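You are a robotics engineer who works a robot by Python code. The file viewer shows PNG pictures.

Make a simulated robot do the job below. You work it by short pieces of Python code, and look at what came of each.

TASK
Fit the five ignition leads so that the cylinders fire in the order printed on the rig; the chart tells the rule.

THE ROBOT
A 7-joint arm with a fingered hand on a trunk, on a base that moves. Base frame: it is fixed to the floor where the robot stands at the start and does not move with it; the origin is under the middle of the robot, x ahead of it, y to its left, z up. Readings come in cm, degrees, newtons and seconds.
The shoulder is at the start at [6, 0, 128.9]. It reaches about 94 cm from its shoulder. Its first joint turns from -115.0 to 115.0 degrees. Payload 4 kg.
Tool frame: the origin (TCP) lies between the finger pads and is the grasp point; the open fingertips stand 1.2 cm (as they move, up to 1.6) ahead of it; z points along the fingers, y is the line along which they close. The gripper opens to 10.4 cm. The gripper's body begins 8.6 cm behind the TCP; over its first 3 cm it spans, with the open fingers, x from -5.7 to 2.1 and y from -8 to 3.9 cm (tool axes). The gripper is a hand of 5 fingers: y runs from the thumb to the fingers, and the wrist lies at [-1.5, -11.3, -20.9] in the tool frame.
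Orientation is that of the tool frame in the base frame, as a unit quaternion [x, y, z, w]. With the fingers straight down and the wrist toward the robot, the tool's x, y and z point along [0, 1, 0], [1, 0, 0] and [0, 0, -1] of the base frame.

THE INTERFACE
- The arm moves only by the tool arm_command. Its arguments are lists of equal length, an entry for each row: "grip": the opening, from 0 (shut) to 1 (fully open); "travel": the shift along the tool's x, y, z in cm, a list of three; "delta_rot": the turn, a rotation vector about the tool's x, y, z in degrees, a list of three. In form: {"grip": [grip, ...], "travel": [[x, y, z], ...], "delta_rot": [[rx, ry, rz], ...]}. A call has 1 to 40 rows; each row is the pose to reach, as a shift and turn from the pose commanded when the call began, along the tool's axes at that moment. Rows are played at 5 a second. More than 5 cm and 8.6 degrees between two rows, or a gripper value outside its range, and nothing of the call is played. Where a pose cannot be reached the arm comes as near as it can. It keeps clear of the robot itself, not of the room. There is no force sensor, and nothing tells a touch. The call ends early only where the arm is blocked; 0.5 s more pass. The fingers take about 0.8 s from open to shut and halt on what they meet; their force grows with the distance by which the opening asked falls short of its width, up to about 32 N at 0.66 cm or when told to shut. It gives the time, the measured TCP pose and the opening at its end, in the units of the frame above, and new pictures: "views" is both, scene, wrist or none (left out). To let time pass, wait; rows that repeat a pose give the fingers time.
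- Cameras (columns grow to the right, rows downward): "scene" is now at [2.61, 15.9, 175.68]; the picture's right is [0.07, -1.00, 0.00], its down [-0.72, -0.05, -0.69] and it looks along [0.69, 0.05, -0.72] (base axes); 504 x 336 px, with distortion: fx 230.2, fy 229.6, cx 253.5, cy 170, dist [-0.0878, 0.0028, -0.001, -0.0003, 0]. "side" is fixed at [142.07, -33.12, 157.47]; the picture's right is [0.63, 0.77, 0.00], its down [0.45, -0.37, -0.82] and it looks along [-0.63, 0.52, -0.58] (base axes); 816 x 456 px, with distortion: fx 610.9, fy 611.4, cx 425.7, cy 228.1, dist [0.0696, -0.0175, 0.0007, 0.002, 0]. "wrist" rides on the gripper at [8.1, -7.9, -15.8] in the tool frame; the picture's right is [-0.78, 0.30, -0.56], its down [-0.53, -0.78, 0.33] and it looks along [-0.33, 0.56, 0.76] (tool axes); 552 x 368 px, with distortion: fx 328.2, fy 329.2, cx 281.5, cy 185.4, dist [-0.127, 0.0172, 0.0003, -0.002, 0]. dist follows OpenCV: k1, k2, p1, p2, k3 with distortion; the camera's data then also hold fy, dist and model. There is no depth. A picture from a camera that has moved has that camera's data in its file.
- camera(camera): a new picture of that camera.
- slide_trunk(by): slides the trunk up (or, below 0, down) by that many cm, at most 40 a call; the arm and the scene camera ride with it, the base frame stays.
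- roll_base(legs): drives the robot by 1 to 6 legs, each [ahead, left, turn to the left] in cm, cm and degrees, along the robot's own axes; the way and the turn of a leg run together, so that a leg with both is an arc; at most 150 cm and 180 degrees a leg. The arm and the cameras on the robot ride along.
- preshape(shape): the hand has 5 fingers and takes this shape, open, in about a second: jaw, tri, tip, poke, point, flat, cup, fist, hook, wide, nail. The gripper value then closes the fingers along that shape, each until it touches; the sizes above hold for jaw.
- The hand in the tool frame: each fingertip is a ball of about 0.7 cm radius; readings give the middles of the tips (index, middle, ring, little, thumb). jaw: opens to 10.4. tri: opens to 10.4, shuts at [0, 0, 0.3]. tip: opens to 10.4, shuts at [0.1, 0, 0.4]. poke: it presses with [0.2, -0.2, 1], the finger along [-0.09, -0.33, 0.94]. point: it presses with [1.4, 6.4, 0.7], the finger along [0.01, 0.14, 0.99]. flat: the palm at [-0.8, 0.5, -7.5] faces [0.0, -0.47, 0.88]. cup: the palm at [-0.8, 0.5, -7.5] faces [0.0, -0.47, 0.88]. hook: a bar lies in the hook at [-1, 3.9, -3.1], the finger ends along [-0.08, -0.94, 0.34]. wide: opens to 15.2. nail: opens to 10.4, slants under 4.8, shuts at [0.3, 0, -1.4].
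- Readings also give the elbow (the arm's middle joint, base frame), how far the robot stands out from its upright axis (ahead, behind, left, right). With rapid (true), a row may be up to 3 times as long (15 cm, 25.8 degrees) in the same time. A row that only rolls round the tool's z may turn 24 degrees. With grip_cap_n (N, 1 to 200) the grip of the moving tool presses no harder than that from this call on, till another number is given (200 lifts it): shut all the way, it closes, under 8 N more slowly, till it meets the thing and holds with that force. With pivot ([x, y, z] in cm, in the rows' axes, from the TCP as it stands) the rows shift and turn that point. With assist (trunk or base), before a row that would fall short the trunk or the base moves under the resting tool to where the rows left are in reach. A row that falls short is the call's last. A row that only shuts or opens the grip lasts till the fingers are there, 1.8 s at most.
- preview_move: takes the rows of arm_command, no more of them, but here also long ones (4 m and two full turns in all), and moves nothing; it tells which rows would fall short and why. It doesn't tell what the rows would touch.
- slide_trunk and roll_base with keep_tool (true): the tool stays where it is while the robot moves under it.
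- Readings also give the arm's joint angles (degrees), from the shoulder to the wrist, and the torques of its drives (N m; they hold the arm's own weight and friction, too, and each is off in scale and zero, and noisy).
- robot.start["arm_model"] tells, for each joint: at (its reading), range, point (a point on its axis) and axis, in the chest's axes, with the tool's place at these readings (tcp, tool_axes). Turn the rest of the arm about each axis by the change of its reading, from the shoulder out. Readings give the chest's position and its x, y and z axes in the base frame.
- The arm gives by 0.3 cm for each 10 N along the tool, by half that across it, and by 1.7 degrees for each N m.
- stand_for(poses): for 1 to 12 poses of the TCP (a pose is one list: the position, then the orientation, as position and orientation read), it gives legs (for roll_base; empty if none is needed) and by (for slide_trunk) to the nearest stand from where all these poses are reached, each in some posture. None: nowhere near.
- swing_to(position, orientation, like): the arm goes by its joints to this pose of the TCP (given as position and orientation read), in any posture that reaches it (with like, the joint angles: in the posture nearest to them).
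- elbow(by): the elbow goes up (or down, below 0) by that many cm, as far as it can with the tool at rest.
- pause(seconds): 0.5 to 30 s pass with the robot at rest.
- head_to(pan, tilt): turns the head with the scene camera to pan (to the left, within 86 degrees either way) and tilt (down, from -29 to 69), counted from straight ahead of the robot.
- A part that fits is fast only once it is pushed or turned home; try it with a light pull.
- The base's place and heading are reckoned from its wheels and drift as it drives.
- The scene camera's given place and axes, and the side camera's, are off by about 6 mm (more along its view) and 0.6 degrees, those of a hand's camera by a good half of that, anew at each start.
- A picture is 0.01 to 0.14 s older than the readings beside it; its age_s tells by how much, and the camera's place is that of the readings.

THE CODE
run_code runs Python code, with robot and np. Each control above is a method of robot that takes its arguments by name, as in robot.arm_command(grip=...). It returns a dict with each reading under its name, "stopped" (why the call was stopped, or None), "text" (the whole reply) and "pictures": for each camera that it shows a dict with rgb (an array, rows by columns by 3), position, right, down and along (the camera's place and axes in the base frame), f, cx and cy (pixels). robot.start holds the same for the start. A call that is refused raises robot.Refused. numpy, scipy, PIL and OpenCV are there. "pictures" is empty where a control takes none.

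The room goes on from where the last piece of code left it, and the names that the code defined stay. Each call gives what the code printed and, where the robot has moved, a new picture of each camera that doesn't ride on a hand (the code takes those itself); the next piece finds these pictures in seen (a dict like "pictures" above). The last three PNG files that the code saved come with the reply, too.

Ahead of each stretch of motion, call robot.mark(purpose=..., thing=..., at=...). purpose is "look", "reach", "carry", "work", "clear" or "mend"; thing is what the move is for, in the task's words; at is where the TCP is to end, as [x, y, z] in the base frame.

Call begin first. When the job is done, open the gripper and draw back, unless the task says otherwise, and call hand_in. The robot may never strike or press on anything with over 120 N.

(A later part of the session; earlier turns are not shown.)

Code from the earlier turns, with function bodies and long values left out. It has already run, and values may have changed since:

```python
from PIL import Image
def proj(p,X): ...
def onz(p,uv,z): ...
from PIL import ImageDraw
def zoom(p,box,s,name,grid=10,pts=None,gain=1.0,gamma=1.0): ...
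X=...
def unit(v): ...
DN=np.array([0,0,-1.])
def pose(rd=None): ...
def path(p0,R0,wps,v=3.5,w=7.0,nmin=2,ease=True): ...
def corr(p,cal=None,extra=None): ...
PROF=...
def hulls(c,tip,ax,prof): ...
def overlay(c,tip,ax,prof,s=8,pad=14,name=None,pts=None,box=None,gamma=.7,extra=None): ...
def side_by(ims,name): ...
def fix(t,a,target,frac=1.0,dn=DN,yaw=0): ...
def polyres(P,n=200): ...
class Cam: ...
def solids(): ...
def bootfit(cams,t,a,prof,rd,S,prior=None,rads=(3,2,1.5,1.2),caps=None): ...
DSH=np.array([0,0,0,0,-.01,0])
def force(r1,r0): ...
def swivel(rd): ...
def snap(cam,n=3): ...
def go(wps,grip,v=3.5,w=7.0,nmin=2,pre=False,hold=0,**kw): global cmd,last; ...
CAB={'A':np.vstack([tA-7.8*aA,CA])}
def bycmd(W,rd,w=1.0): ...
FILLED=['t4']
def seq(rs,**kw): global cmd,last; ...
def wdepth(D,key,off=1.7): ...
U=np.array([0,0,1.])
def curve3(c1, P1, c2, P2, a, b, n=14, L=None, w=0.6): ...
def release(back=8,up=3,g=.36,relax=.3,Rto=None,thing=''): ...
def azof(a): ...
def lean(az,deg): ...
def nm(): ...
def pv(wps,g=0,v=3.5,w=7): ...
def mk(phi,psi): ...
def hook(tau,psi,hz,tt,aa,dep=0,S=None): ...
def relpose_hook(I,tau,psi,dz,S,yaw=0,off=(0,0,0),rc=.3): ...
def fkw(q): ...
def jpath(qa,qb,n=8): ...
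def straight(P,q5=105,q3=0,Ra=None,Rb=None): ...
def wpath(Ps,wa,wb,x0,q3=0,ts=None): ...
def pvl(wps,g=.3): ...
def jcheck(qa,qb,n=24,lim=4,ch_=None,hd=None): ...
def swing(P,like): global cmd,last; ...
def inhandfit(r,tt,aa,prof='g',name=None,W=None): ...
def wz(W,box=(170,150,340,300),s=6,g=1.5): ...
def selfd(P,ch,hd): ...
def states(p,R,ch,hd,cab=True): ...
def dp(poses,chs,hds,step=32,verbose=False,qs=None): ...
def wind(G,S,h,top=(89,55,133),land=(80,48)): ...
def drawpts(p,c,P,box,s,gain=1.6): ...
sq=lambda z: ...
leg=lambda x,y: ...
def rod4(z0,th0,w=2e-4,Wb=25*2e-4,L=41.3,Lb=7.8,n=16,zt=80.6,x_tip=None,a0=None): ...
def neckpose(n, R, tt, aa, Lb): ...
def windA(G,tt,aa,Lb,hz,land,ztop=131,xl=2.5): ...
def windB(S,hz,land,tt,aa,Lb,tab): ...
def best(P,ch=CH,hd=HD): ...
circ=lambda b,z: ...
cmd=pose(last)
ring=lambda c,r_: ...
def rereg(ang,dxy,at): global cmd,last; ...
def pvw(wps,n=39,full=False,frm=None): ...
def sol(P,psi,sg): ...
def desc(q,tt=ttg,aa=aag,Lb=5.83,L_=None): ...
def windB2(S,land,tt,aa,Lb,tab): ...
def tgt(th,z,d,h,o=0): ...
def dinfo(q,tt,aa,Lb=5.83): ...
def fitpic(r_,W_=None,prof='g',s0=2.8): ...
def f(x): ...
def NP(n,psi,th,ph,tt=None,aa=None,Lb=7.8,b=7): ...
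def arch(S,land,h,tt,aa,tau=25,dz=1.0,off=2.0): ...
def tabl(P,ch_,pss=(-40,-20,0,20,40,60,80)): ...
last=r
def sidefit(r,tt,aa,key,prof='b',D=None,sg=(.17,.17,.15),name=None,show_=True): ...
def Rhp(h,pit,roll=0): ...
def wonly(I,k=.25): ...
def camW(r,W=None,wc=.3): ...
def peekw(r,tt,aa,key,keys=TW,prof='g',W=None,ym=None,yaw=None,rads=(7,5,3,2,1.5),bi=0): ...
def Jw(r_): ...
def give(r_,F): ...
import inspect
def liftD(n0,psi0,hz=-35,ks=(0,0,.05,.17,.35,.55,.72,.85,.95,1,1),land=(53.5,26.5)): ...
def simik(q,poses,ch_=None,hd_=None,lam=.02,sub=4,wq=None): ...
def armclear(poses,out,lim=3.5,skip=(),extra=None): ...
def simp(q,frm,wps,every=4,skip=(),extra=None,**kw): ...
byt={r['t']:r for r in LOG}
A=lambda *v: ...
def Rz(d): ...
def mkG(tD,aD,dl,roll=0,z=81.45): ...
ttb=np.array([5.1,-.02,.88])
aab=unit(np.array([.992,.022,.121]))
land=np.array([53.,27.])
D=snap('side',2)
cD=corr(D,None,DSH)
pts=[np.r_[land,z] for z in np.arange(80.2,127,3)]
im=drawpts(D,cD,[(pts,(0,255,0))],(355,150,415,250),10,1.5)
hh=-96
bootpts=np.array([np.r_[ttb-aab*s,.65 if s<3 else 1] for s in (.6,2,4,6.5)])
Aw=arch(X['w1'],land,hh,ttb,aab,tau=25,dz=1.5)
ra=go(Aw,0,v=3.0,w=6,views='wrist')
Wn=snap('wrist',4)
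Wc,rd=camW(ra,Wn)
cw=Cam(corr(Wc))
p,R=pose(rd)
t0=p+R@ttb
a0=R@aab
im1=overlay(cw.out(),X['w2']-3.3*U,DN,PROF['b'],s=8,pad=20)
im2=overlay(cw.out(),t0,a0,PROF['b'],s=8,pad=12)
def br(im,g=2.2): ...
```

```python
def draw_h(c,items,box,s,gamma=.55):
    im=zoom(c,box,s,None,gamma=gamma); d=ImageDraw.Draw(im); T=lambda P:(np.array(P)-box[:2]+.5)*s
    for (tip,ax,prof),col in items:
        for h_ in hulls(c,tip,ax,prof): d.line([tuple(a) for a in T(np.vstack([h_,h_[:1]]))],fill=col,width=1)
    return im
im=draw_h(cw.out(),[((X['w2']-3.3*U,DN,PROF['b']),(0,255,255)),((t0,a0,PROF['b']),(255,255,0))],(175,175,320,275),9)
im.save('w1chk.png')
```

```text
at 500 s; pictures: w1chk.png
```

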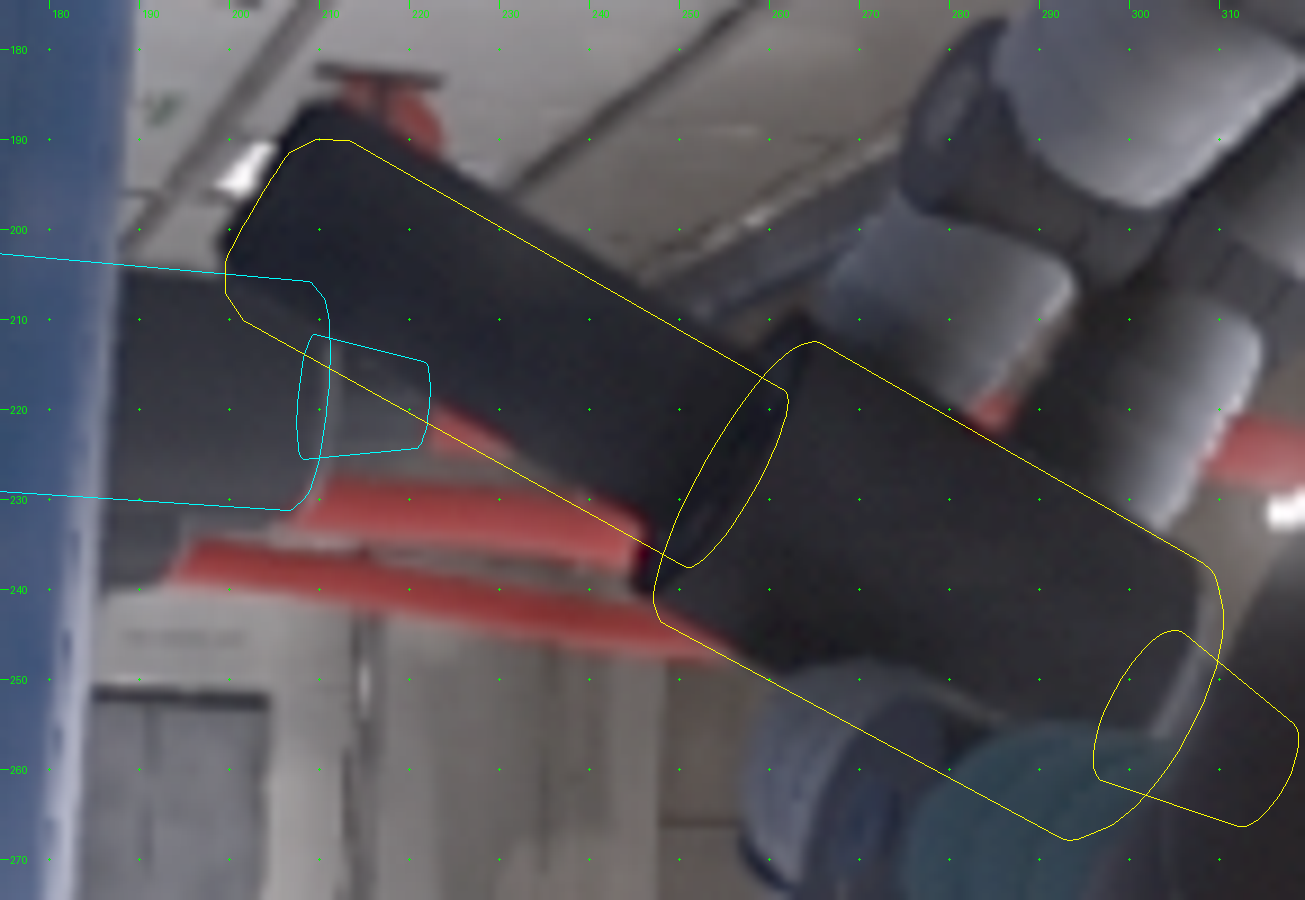

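```python
def bothfit(r,tt,aa,key,prof='b',W=None,D=None,name='bf.png'):
    W=snap('wrist',3) if W is None else W; D=snap('side',3) if D is None else D
    Wc,rd=camW(r,W); cw=Cam(corr(Wc)); cs=Cam(corr(D,None,DSH)); p,R=pose(rd); t0,a0=p+R@tt,R@aa
    def prior(t,a): return np.r_[((t-3*a)-(t0-3*a0))/.3,(a-a0)/.06]
    t,a,q=bootfit([cw,cs],t0,a0,prof,rd,solids(),prior,rads=(4,3,2,1.5,1.2,1.2))
    print('kin',(t0-X[key]).round(2),a0.round(3),'| both',(t-X[key]).round(2),a.round(3),q,'tool',(R.T@(t-p)).round(2),(R.T@a).round(3),'TCP',p.round(2))
    side_by([overlay(cw.out(),t,a,PROF[prof],s=6,pad=12,pts=cw.pts,gamma=.55),overlay(cs.out(),t,a,PROF[prof],s=13,pad=10,pts=cs.pts,extra=X[key])],name)
    return dict(t=t,a=a,tt=R.T@(t-p),aa=R.T@a,p=p,R=R,r=r)
fb=bothfit(ra,ttb,aab,'w1',W=Wn)
```

```text
kin [-0.06  0.07  1.51] [ 0.419  0.047 -0.907] | both [ 0.31 -0.26  1.57] [ 0.449  0.037 -0.893] [(127, 0.87), (67, 0.9)] tool [5.14 0.37 1.19] [0.99  0.056 0.128] TCP [77.43 29.94 98.71]
at 500 s; pictures: bf.png
```

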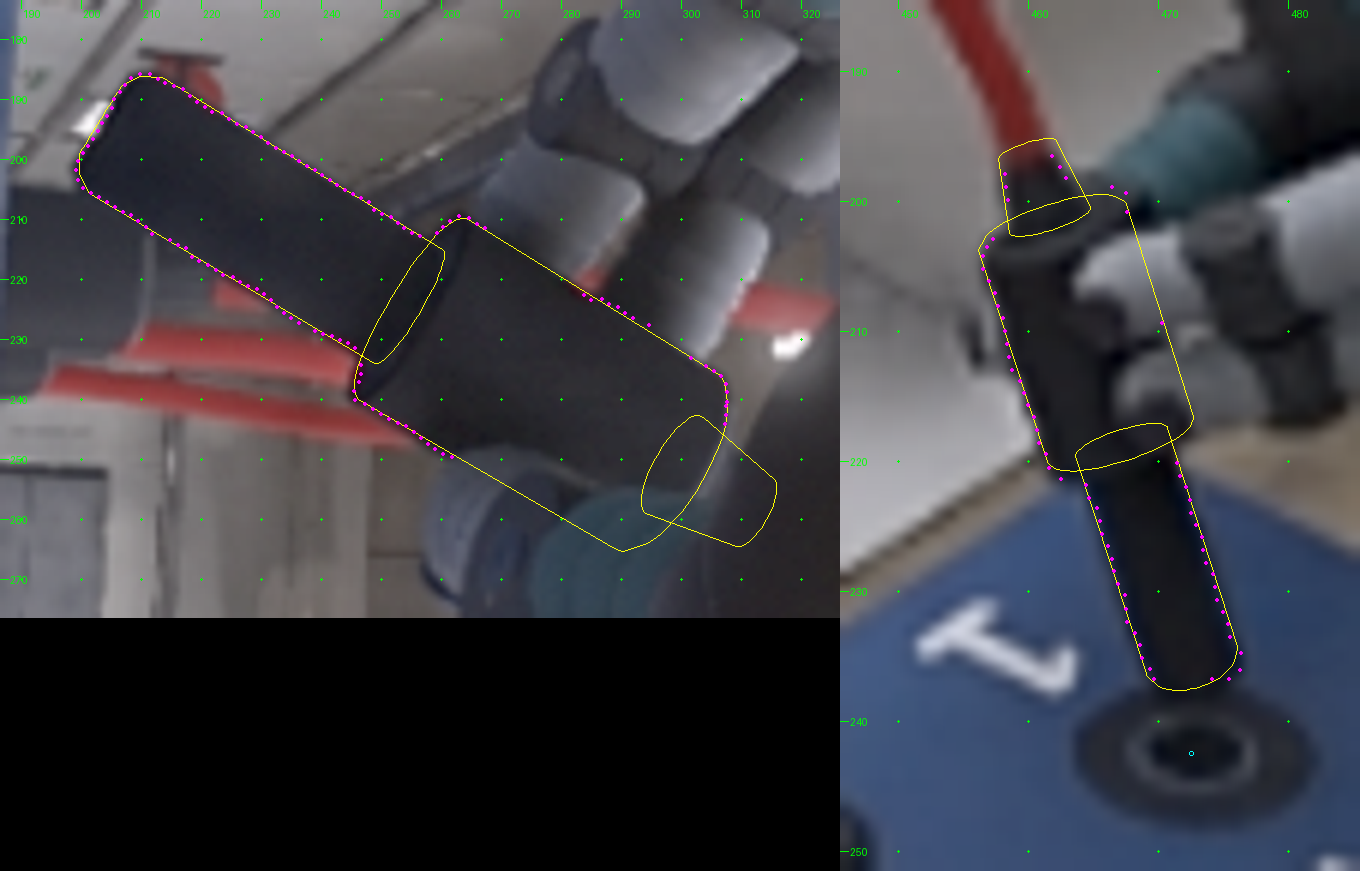

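```python
S=X['w1']; tE=S+[.26,-.21,1.53]; aE=unit(np.array([.442,.04,-.896])); psA=azof(aE)
p,R=fb['p'],fb['R']; ttE=R.T@(tE-p); aaE=R.T@aE; print(ttE.round(2),aaE.round(3),(p-cmd[0]).round(2))
def ins(d,ln,off=(0,0,0)):
    a_=lean(psA,ln); return fix(tE,aE,S+np.array(off)+(a_*d if d>0 else -d*U),dn=a_)
HK=[ins(-.45,21),ins(.2,15),ins(.8,9)]
for P in HK: print(P[0].round(2))
robot.mark(purpose='work',thing='last red lead, black boot into spark plug well 1',at=HK[-1][0].round(1).tolist())
tE0,aE0,cmd0=tE,aE,cmd
rh=go(HK,0,v=.8,w=3.5,views='wrist')
print('F',force(rh,ra).round(1)); fh=sidefit(rh,ttE,aaE,'w1',name='h1.png'); wz(rh['pictures']['wrist'],(185,165,335,295),5,1.6).save('h2.png')
```

```text
[5.17 0.3  1.15] [0.991 0.047 0.126] [-0.05  0.06  0.02]
[77.67 30.13 97.81]
[78.25 30.19 97.32]
[78.86 30.24 96.83]
t 501.8 pos [78.86, 30.22, 96.97] w 1.83  q [-29, 73, 0, 75, 67, -73, -109] elbow [50.0, 50.0, 130.0] tips [[0.82, 1.4, 0.35], [-0.8, 1.42, 0.23], [-0.02, -1.56, 0.19]] err [ 0.   -0.02  0.14] [-0.2  0.  -0.2]
F [-1.   0.1  3.9]
kin tip [ 0.17 -0.08 -0.75] [ 0.156  0.011 -0.988] | side [ 0.25 -0.1  -0.77] [ 0.165 -0.001 -0.986] [(61, 0.95)]
at 502 s; pictures: scene, side, h1.png, h2.png
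```

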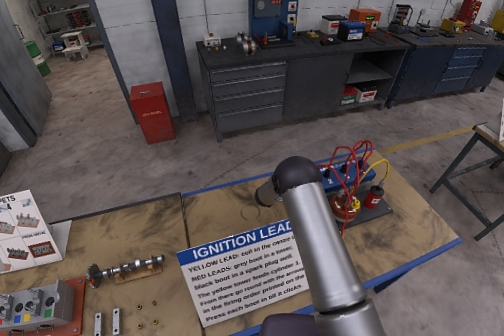

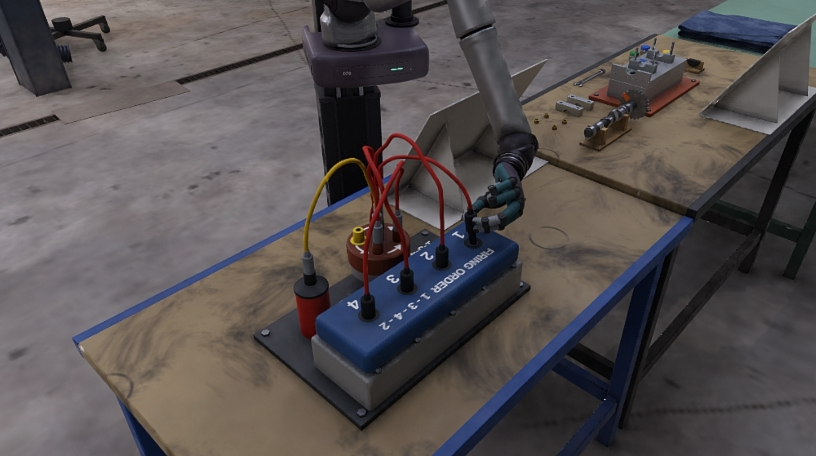

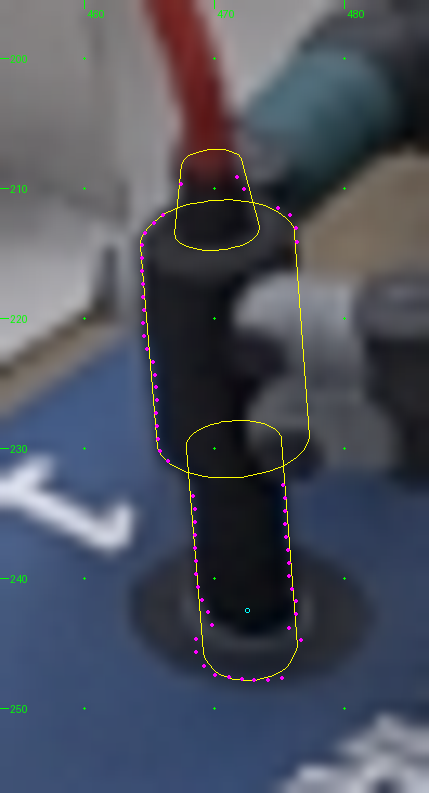

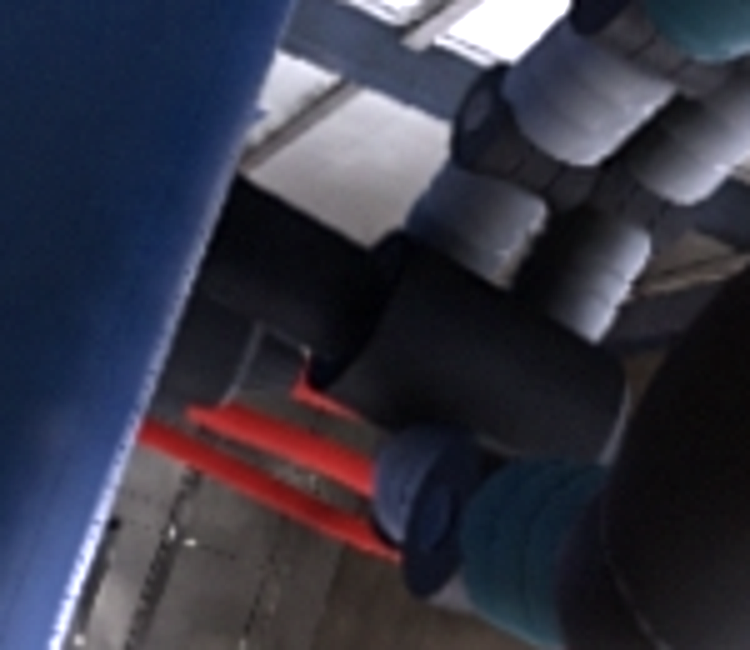

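```python
def ins0(d,ln,off=(0,0,0)):
    global cmd
    c_=cmd; cmd=cmd0
    try:
        a_=lean(psA,ln); return fix(tE0,aE0,S+np.array(off)+(a_*d if d>0 else -d*U),dn=a_)
    finally: cmd=c_
HK2=[ins0(1.35,3.5,(-.04,.03,0)),ins0(2.15,0,(-.05,.04,0))]
for P in HK2: print(P[0].round(2))
robot.mark(purpose='work',thing='last red lead, black boot into spark plug well 1',at=HK2[-1][0].round(1).tolist())
rh2=go(HK2,0,v=.7,w=3,views='wrist')
print('F',force(rh2,ra).round(1)); D=snap('side',3); fh=sidefit(rh2,ttE,aaE,'w1',D=D,name='h1.png'); print('depth',wdepth(D,'w1'),wdepth(D,'w2')); wz(rh2['pictures']['wrist'],(185,165,335,295),5,1.6).save('h2.png')
for t_ in (432.3,434.6,438.3,440.3,441.8): r_=byt[t_]; print(t_,(r_['cmd'][0]-X['w2']).round(2),(np.array(r_['position'])-X['w2']).round(2),[r_['fingertips'][k] for k in (0,1,4)],force(r_,byt[428.1]).round(1))
```

```text
[79.27 30.31 96.33]
[79.5  30.34 95.53]
t 503.5 pos [79.66, 30.43, 95.67] w 1.7  q [-28, 74, 1, 72, 70, -70, -120] elbow [50.0, 50.0, 129.0] tips [[0.82, 1.4, 0.35], [-0.8, 1.42, 0.23], [-0.03, -1.69, 0.27]] err [0.16 0.09 0.14] [-0.4 -0.2 -0. ]
F [-0.5  0.   5.1]
kin tip [ 0.08 -0.01 -2.11] [ 0.002 -0.005 -1.   ] | side [ 0.09  0.05 -2.07] [ 0.014  0.005 -1.   ] [(44, 0.89)]
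depth (np.float64(1.91), np.float64(217.06)) (np.float64(3.29), np.float64(244.51))
432.3 [0.16 0.35 3.57] [0.21 0.44 4.1 ] [[0.83, 1.42, 0.42], [-0.81, 1.57, 0.38], [-0.18, -1.55, 0.18]] [-1.7 -0.3  7.6]
434.6 [0.04 0.27 0.82] [0.05 0.46 1.81] [[0.83, 1.11, 0.35], [-0.97, 1.39, 0.28], [-1.39, -1.57, 0.01]] [-4.2  1.7 14.2]
438.3 [-0.    0.54  4.31] [-0.    0.64  4.17] [[0.93, 1.41, 0.46], [-1.0, 0.87, 0.31], [0.03, -1.48, 0.31]] [ 0.3 -1.1  1.4]
440.3 [-0.    0.34  1.56] [0.16 0.64 2.91] [[0.85, 1.31, 0.46], [-1.0, 0.87, 0.31], [-0.07, -1.6, 0.33]] [-2.2  0.8 19. ]
441.8 [-0.    0.54  3.56] [-0.01  0.52  3.22] [[0.97, 1.4, 0.51], [-0.74, 0.98, 0.39], [0.26, -1.54, 0.28]] [-0.1 -0.3 -7.1]
at 503 s; pictures: scene, side, h1.png, h2.png
```

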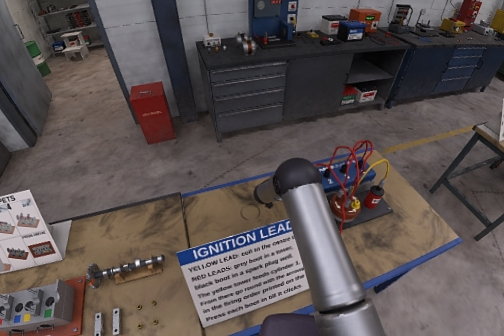

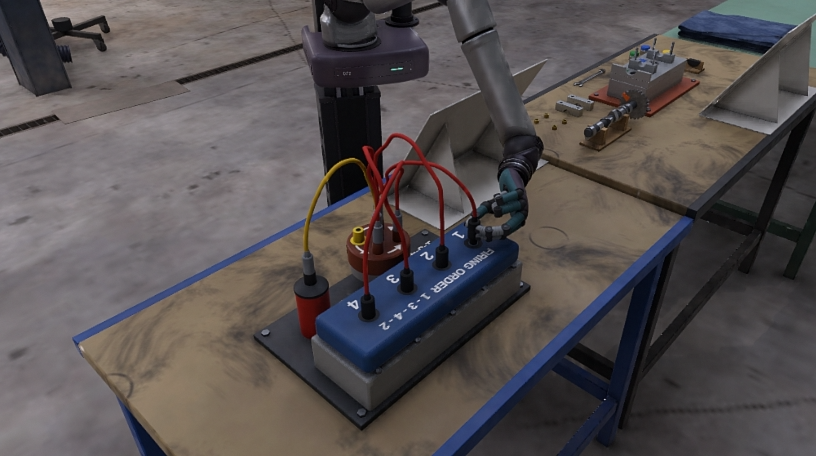

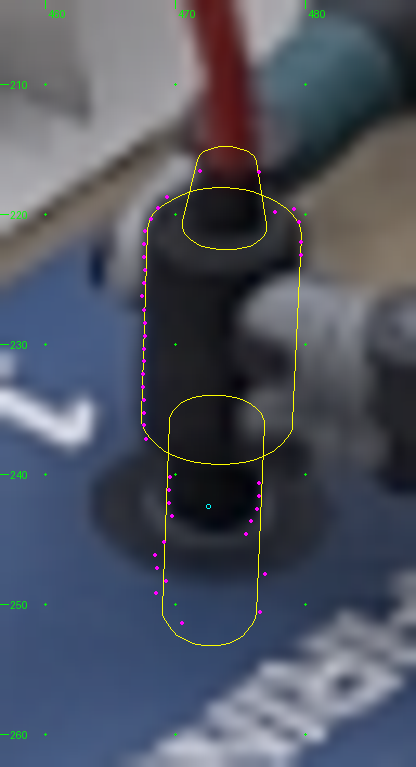

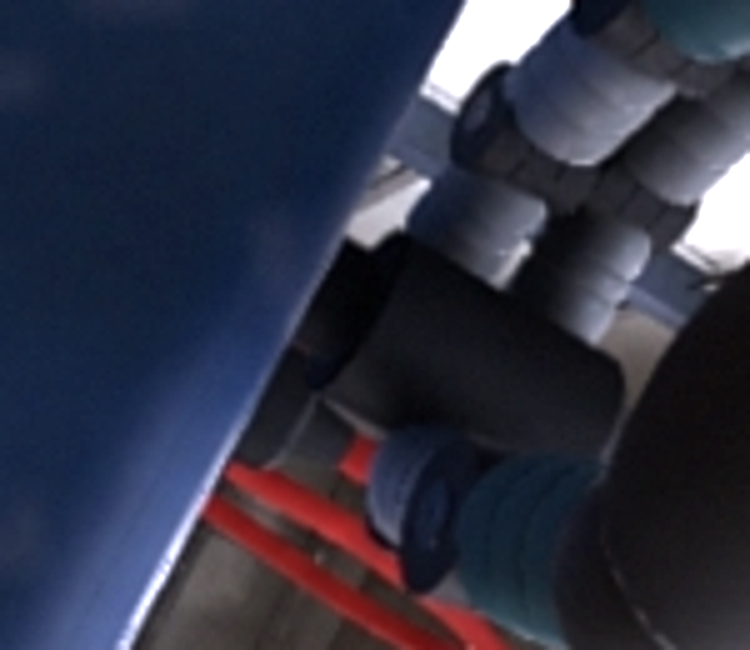

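```python
p,R=cmd; Pg=S+[-.04,.46,4.3]
robot.mark(purpose='work',thing='last red lead, black boot: press home in well 1',at=(S+[0,.3,1.6]).round(1).tolist())
p1=p+[0,0,.15]
rs=[(p1,R,0),(p1,R,.3),((p1+Pg)/2,R,.3),(Pg,R,.3),(Pg,R,.3),(Pg,R,0)]
rg=seq(rs,grip_cap_n=20,views='wrist')
print('F',force(rg,ra).round(1),(np.array(rg['position'])-S).round(2)); D=snap('side',3); print('depth',wdepth(D,'w1'))
side_by([zoom(D,(455,200,495,255),12,None,grid=10,gamma=.7),wz(rg['pictures']['wrist'],(200,165,340,295),5,1.8),wz(byt[438.3]['pictures']['wrist'],(200,165,340,295),5,1.8) if 'wrist' in byt[438.3]['pictures'] else Image.new('RGB',(1,1))],'h1.png')
```

```text
t 506.4 pos [79.48, 30.24, 96.65] w 1.7  q [-28, 72, 1, 73, 70, -69, -121] elbow [50.0, 50.0, 130.0] tips [[0.85, 1.49, 0.46], [-0.97, 1.25, 0.39], [0.02, -1.59, 0.16]] err [ 0.   -0.1  -0.09] [-0.3  0.   0. ]
F [-1.6 -0.4  1.2] [-0.04  0.36  4.21]
depth (np.float64(1.9), np.float64(217.0))
at 507 s; pictures: scene, side, h1.png
```

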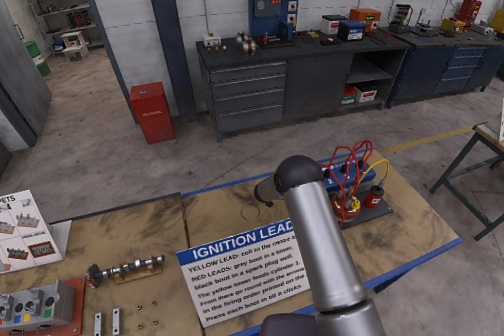

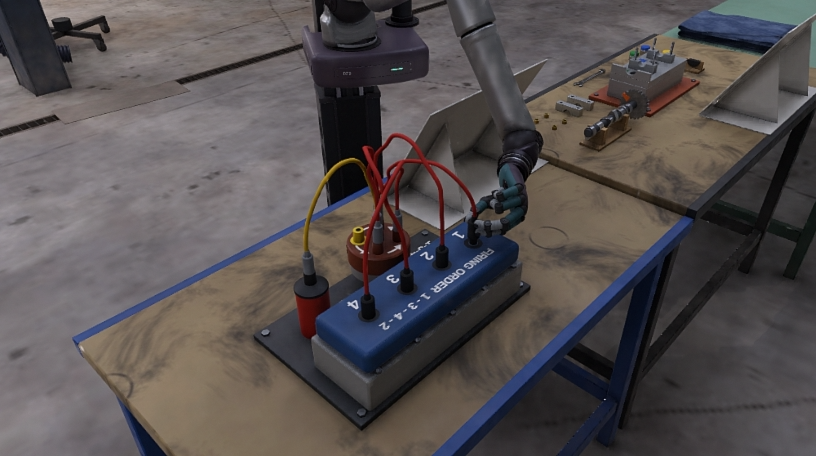

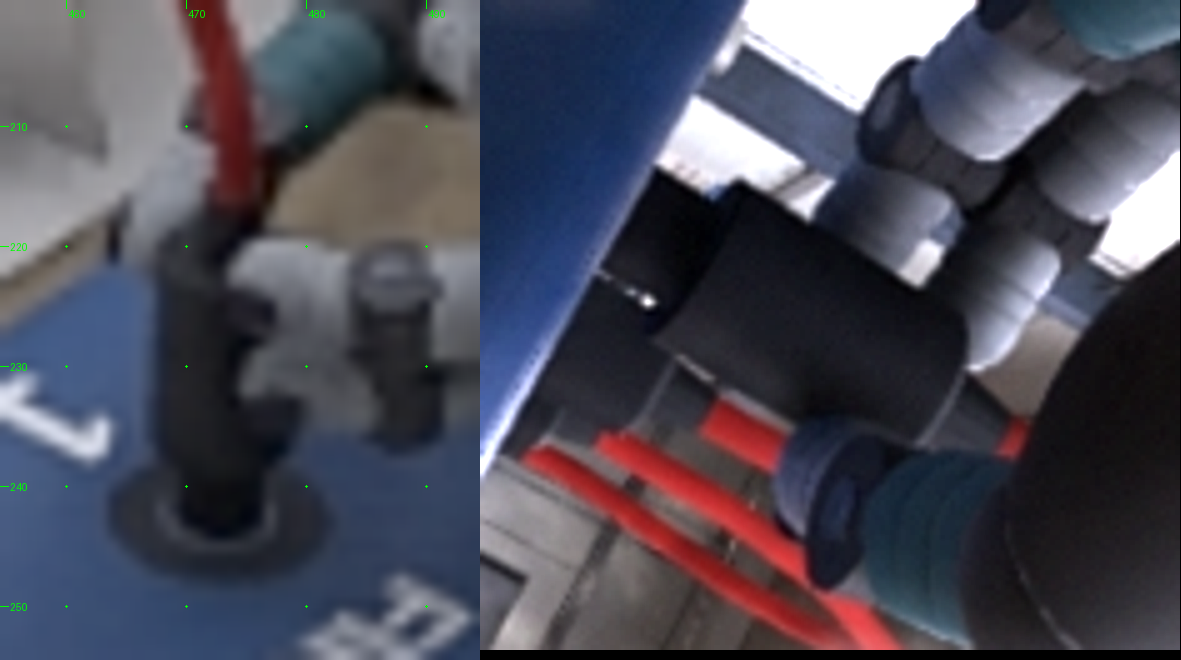

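```python
Pp_=S+[-.12,.27,1.55]
robot.mark(purpose='work',thing='last red lead, black boot: press home in well 1',at=Pp_.round(1).tolist())
rq=go([(Pp_,R)],0,v=.6,hold=1,views='wrist')
print('F',force(rq,rg).round(1),(np.array(rq['position'])-S).round(2)); D=snap('side',3); print('depth',wdepth(D,'w1'),wdepth(D,'w2'),wdepth(D,'w3'))
side_by([zoom(D,(425,200,495,275),11,None,grid=10,gamma=.7),wz(rq['pictures']['wrist'],(200,165,340,295),5,1.8)],'h1.png')
```

```text
t 508.3 pos [79.67, 30.29, 94.96] w 1.51  q [-28, 76, 1, 70, 69, -70, -120] elbow [51.0, 50.0, 128.0] tips [[0.91, 1.37, 0.3], [-0.97, 1.25, 0.39], [-0.34, -1.66, 0.24]] err [0.27 0.14 0.97] [-0.7 -0.8  0.1]
F [ 0.9  2.1 14.5] [0.15 0.41 2.52]
depth (np.float64(3.31), np.float64(223.59)) (np.float64(3.29), np.float64(244.52)) (np.float64(3.28), np.float64(267.65))
at 508 s; pictures: scene, side, h1.png
```

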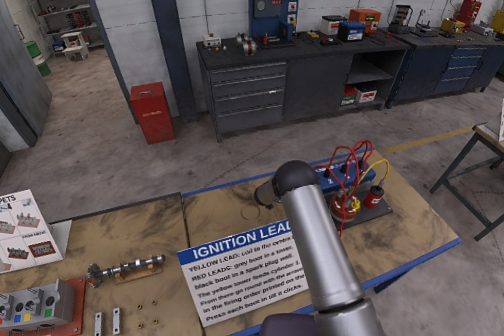

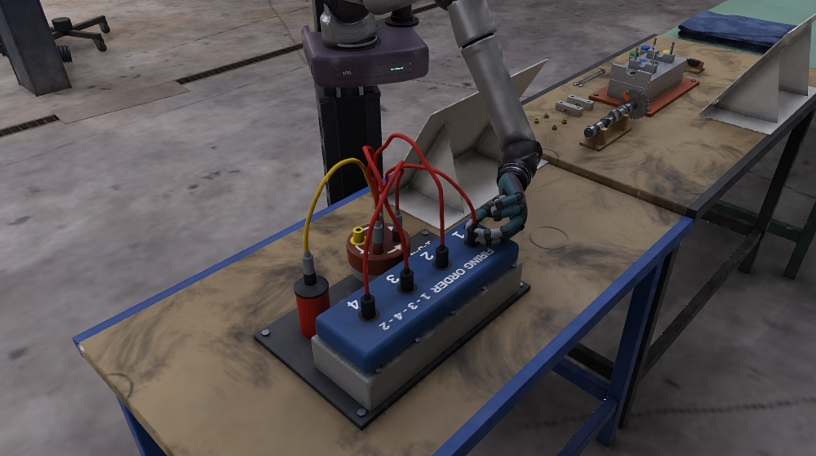

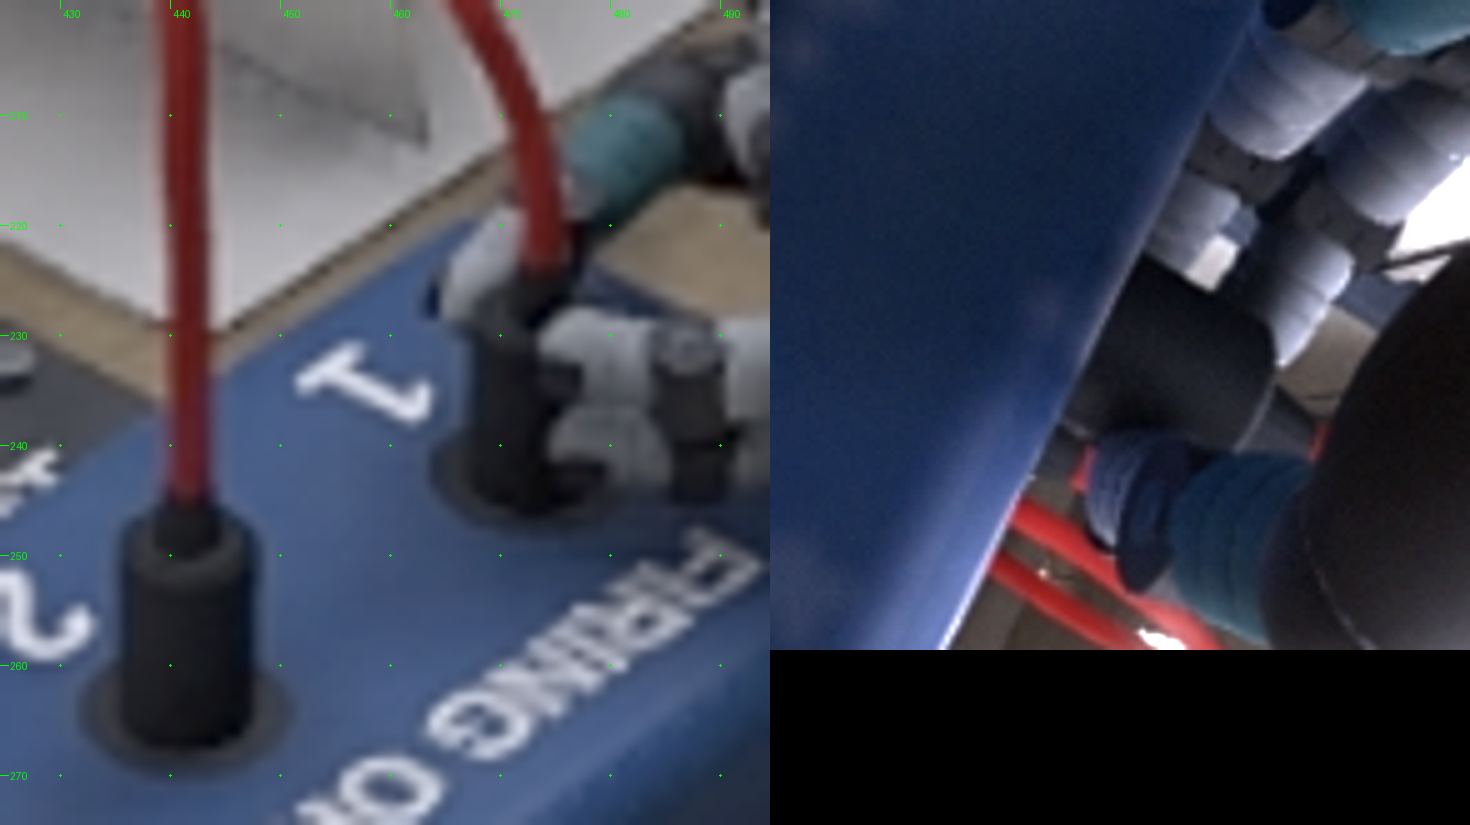

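```python
Pu=S+[-.03,.42,3.2]
robot.mark(purpose='work',thing='last red lead, black boot: light pull check in well 1',at=Pu.round(1).tolist())
ru=go([(Pu,R)],0,v=.7,hold=1,grip_cap_n=12)
print('F',force(ru,rg).round(1),force(ru,ra).round(1),(np.array(ru['position'])-S).round(2)); D=snap('side',3); Sx=snap('scene',3); print('depth',wdepth(D,'w1'))
side_by([zoom(D,(350,120,500,275),6,None,grid=10,gamma=.7),zoom(Sx,(300,130,400,260),7,None,grid=10,gamma=.7)],'h1.png')
```

```text
t 510.5 pos [79.5, 30.47, 95.4] w 1.59  q [-28, 74, 1, 72, 70, -70, -120] elbow [51.0, 50.0, 129.0] tips [[0.95, 1.55, 0.37], [-0.91, 1.18, 0.48], [0.13, -1.63, 0.23]] err [ 0.01  0.17 -0.24] [-0.  -0.1 -0. ]
F [ 0.9 -0.3 -6.3] [-0.6 -0.7 -5.1] [-0.02  0.59  2.96]
depth (np.float64(3.24), np.float64(223.27))
at 511 s; pictures: scene, side, h1.png
```

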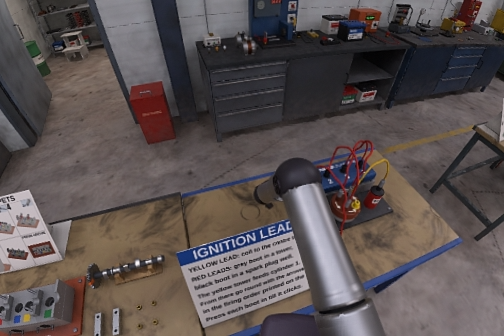

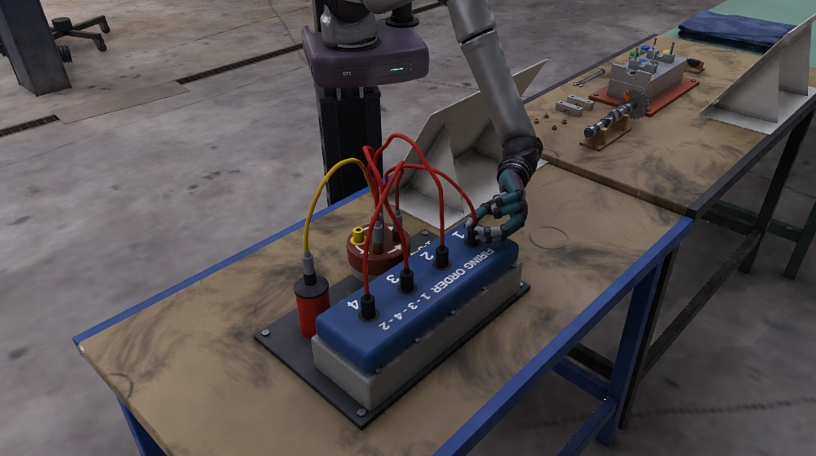

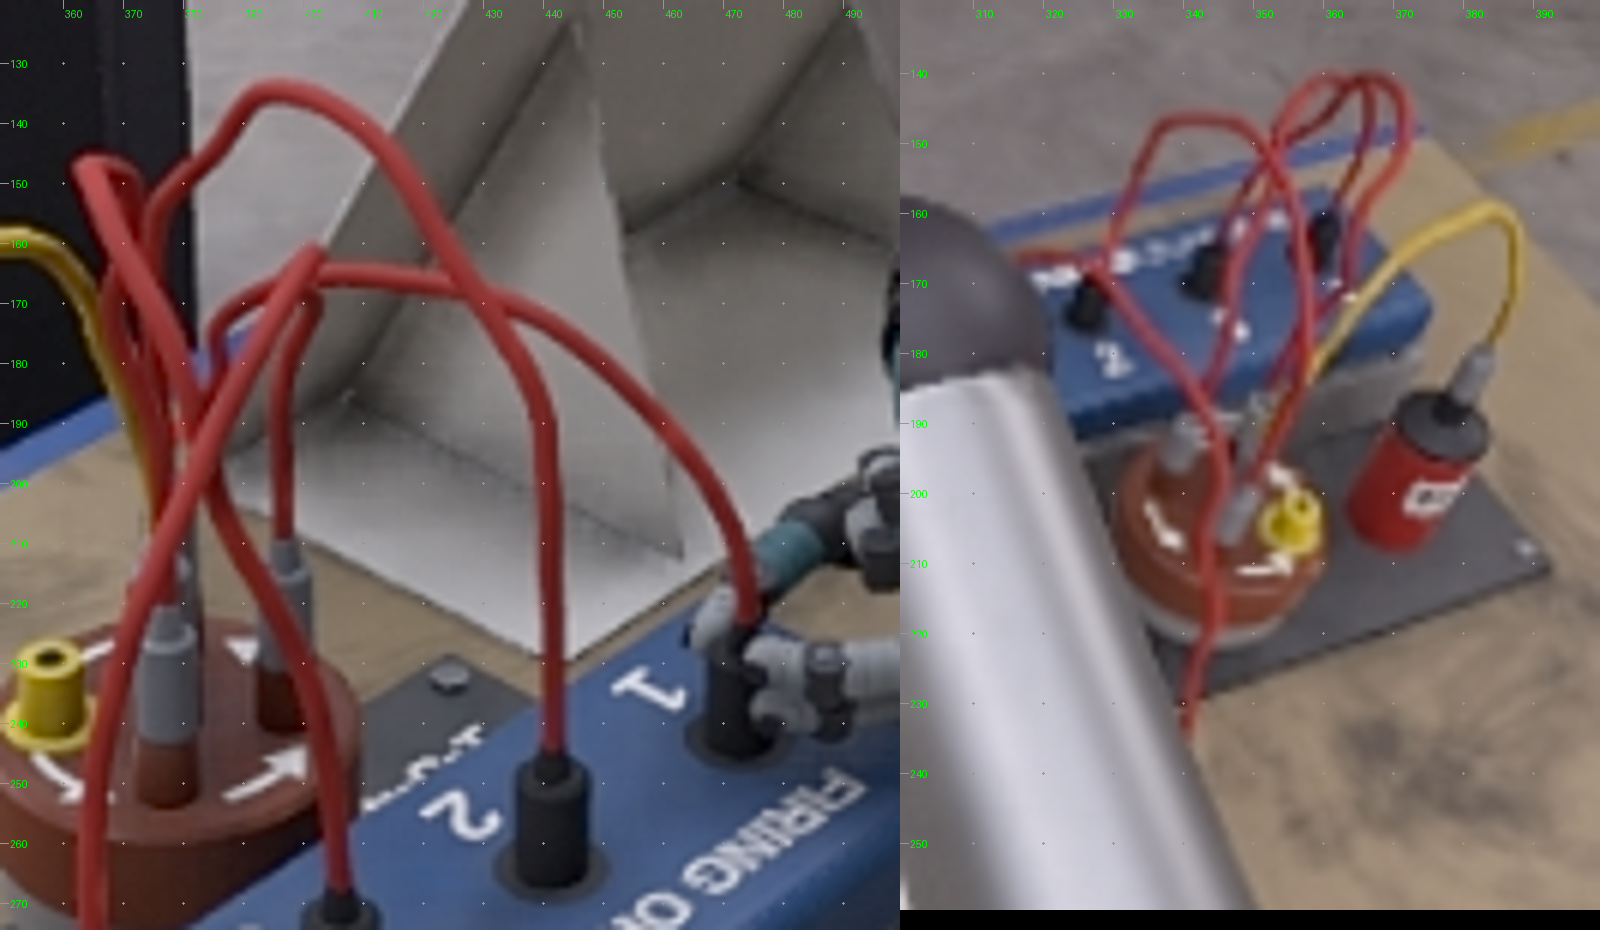

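```python
FILLED.append('w1')
cD=corr(D,None,DSH); cS=corr(Sx)
P1=np.array([(474,223),(472.5,212),(467,200),(458,188),(446,177),(436,171),(420,166.5),(403,165),(393,168),(386,174),(384.5,182),(383,190),(381,205),(379,214)])
P2=np.array([(307,181),(308,172),(315,166.5),(322,166),(327.5,168),(333,175),(340,183),(344.5,191),(345.3,198),(343.3,206),(343.7,215),(343,221),(341,228),(340,235),(339.3,238)])-[.9,0]
for z in (85,86,87,88): P_=onz(cS,P2[-1],z); print(z,P_.round(1),proj(cD,P_).round(1))
b=onz(cS,P2[-1],86); Cd=curve3(cD,P1,cS,P2,X['w1']+[0,0,4.5],b,n=16,L=41.5); print(Cd.round(1).tolist())
side_by([drawpts(D,cD,[(polyres(Cd,40),(0,255,0))],(350,130,490,250),5),drawpts(Sx,cS,[(polyres(Cd,40),(0,255,0))],(295,140,370,250),7)],'h1.png')
```

```text
85 [55.  25.3 85. ] [374.6 225.4]
86 [54.5 25.8 86. ] [375.1 219.7]
87 [54.1 26.3 87. ] [375.6 214.1]
88 [53.7 26.8 88. ] [376.  208.4]
len 42.9 res 0.36
[[79.5, 29.9, 96.9], [79.8, 29.1, 99.8], [78.0, 28.8, 102.0], [76.0, 28.0, 103.8], [73.5, 27.3, 105.0], [70.7, 26.8, 104.9], [68.0, 26.0, 104.6], [65.4, 25.1, 103.9], [63.0, 24.7, 102.4], [60.8, 25.4, 100.6], [59.5, 25.5, 98.1], [59.3, 24.7, 95.3], [59.2, 24.1, 92.5], [58.3, 24.1, 89.8], [56.7, 24.9, 87.6], [54.5, 25.8, 86.0]]
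at 511 s; pictures: h1.png
```

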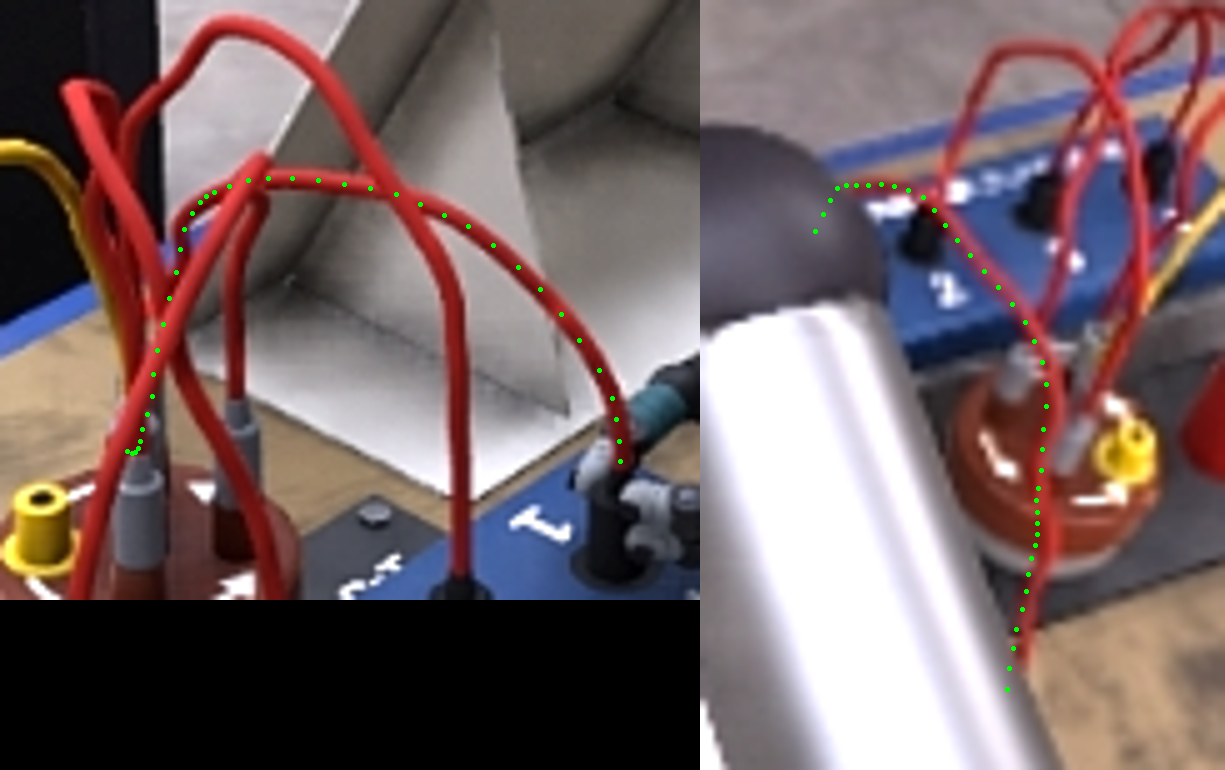

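```python
CAB['D']=Cd; ch=np.array(last['chest position'])
p,R=cmd; h=unit(np.r_[R[:2,2],0]); pr_=p-.3*U
REL=[(pr_-2.5*h+.5*U,R),(pr_-5*h+4*U,R)]
TR=[(A(77,36.5,110),Rhp(-85,14)),(A(66,35,118),Rhp(-52,24)),(A(54,29,118),Rhp(-15,28)),(A(47.5,25.5,107),Rhp(2,28)),(A(46,25,92),Rhp(5,27))]
qe=simp(last['joint angles'],(pr_,R),REL+TR,every=3,skip=('w1',))
pp,RR=path(pr_,R,REL+TR); print(armclear(list(zip(pp,RR)),simik(last['joint angles'],list(zip(pp,RR))),lim=6))
print(pvw(REL+TR)[0])
```

```text
2 [ 80.  35. 100.] [ -32   70    4   73   74  -72 -125] 0.0 0.0
    5 [ 77.  36. 110.] [ -30   48    6   93   68  -64 -120] 0.0 0.0
    8 [ 71.  36. 116.] [ -21   25    7  116   47  -45 -110] 0.0 0.0
    11 [ 64.  35. 118.] [  3   7  12 132 -12 -30 -68] 0.0 0.0
    14 [ 58.  31. 118.] [ 23   5   4 133 -80 -52 -28] 0.0 0.0
    17 [ 52.  28. 116.] [  34   14   -4  124 -106  -76  -29] 0.0 0.0
    20 [ 47.  25. 106.] [  39   36   -7  117 -117  -83  -48] 0.0 0.0
    23 [46. 25. 96.] [  42   53   -6  112 -117  -79  -61] 0.0 0.0
    25 [46. 25. 92.] [  42   60   -5  108 -116  -78  -64] 0.0 0.0
26 rows {'block': (1.3, 'idip', 0), 'chart': (3.3, 'arm', 0), 'cabD': (1.0, 'mtip', 0)}
{'block': (1.3, 'idip', 0), 'chart': (3.3, 'arm', 0), 'w1': (0.3, 'mtip', 0), 'cabD': (1.0, 'mtip', 0)}
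every row is in reach
at 511 s; pictures: scene, side
```

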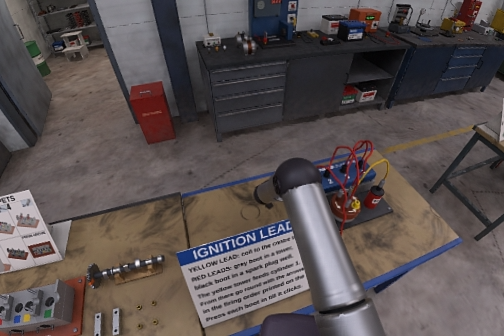

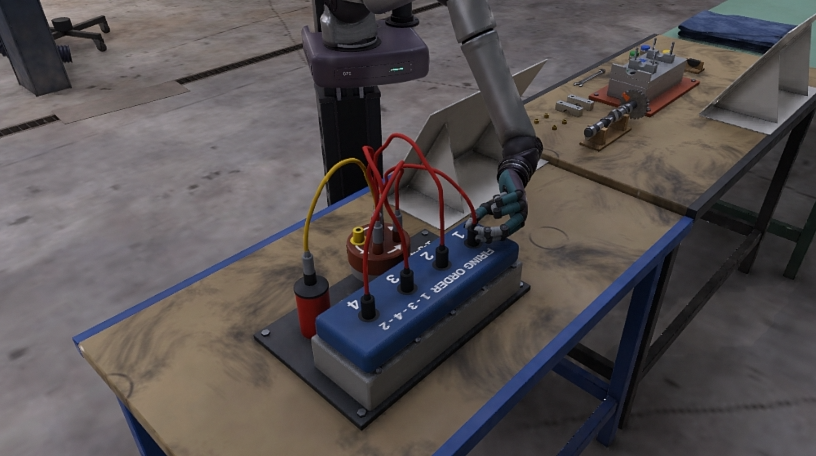

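```python
r=release(back=5,up=4,g=.32,thing='last red lead, black boot')
robot.mark(purpose='reach',thing='last red lead, grey boot',at=[54.5,26.5,83.5])
pp,RR=path(*cmd,TR); gs=np.interp(np.linspace(0,1,len(pp)),[0,.5,1],[.32,.32,.38])
rv_=seq(list(zip(pp,RR,gs)),views='wrist'); Wv=bycmd(rv_['pictures']['wrist'],rv_,.5)
D=snap('side',3); Sx=snap('scene',3); print('depth',wdepth(D,'w1'))
side_by([zoom(Wv,(120,60,420,330),3,None,grid=20,gain=1.3),zoom(Sx,(300,150,400,275),7,None,grid=10,gamma=.7)],'h1.png')
```

```text
t 513.6 pos [79.81, 35.46, 99.37] w 3.53  q [-32, 70, 4, 72, 74, -73, -125] elbow [50.0, 52.0, 132.0] tips [[0.84, 2.36, 0.39], [-0.76, 2.47, 0.4], [0.07, -2.49, 0.3]] err [-0.13  0.18  0.03] [-0.3 -0.1 -0. ]
t 519.7 pos [45.96, 25.05, 92.1] w 3.99  q [44, 60, -3, 109, -118, -76, -63] elbow [28.0, 19.0, 137.0] tips [[0.87, 2.61, 0.4], [-0.76, 2.63, 0.37], [-0.01, -2.69, 0.25]] err [-0.04  0.05  0.1 ] [0.2 0.2 0.1]
depth (np.float64(3.25), np.float64(223.3))
at 520 s; pictures: scene, side, h1.png
```

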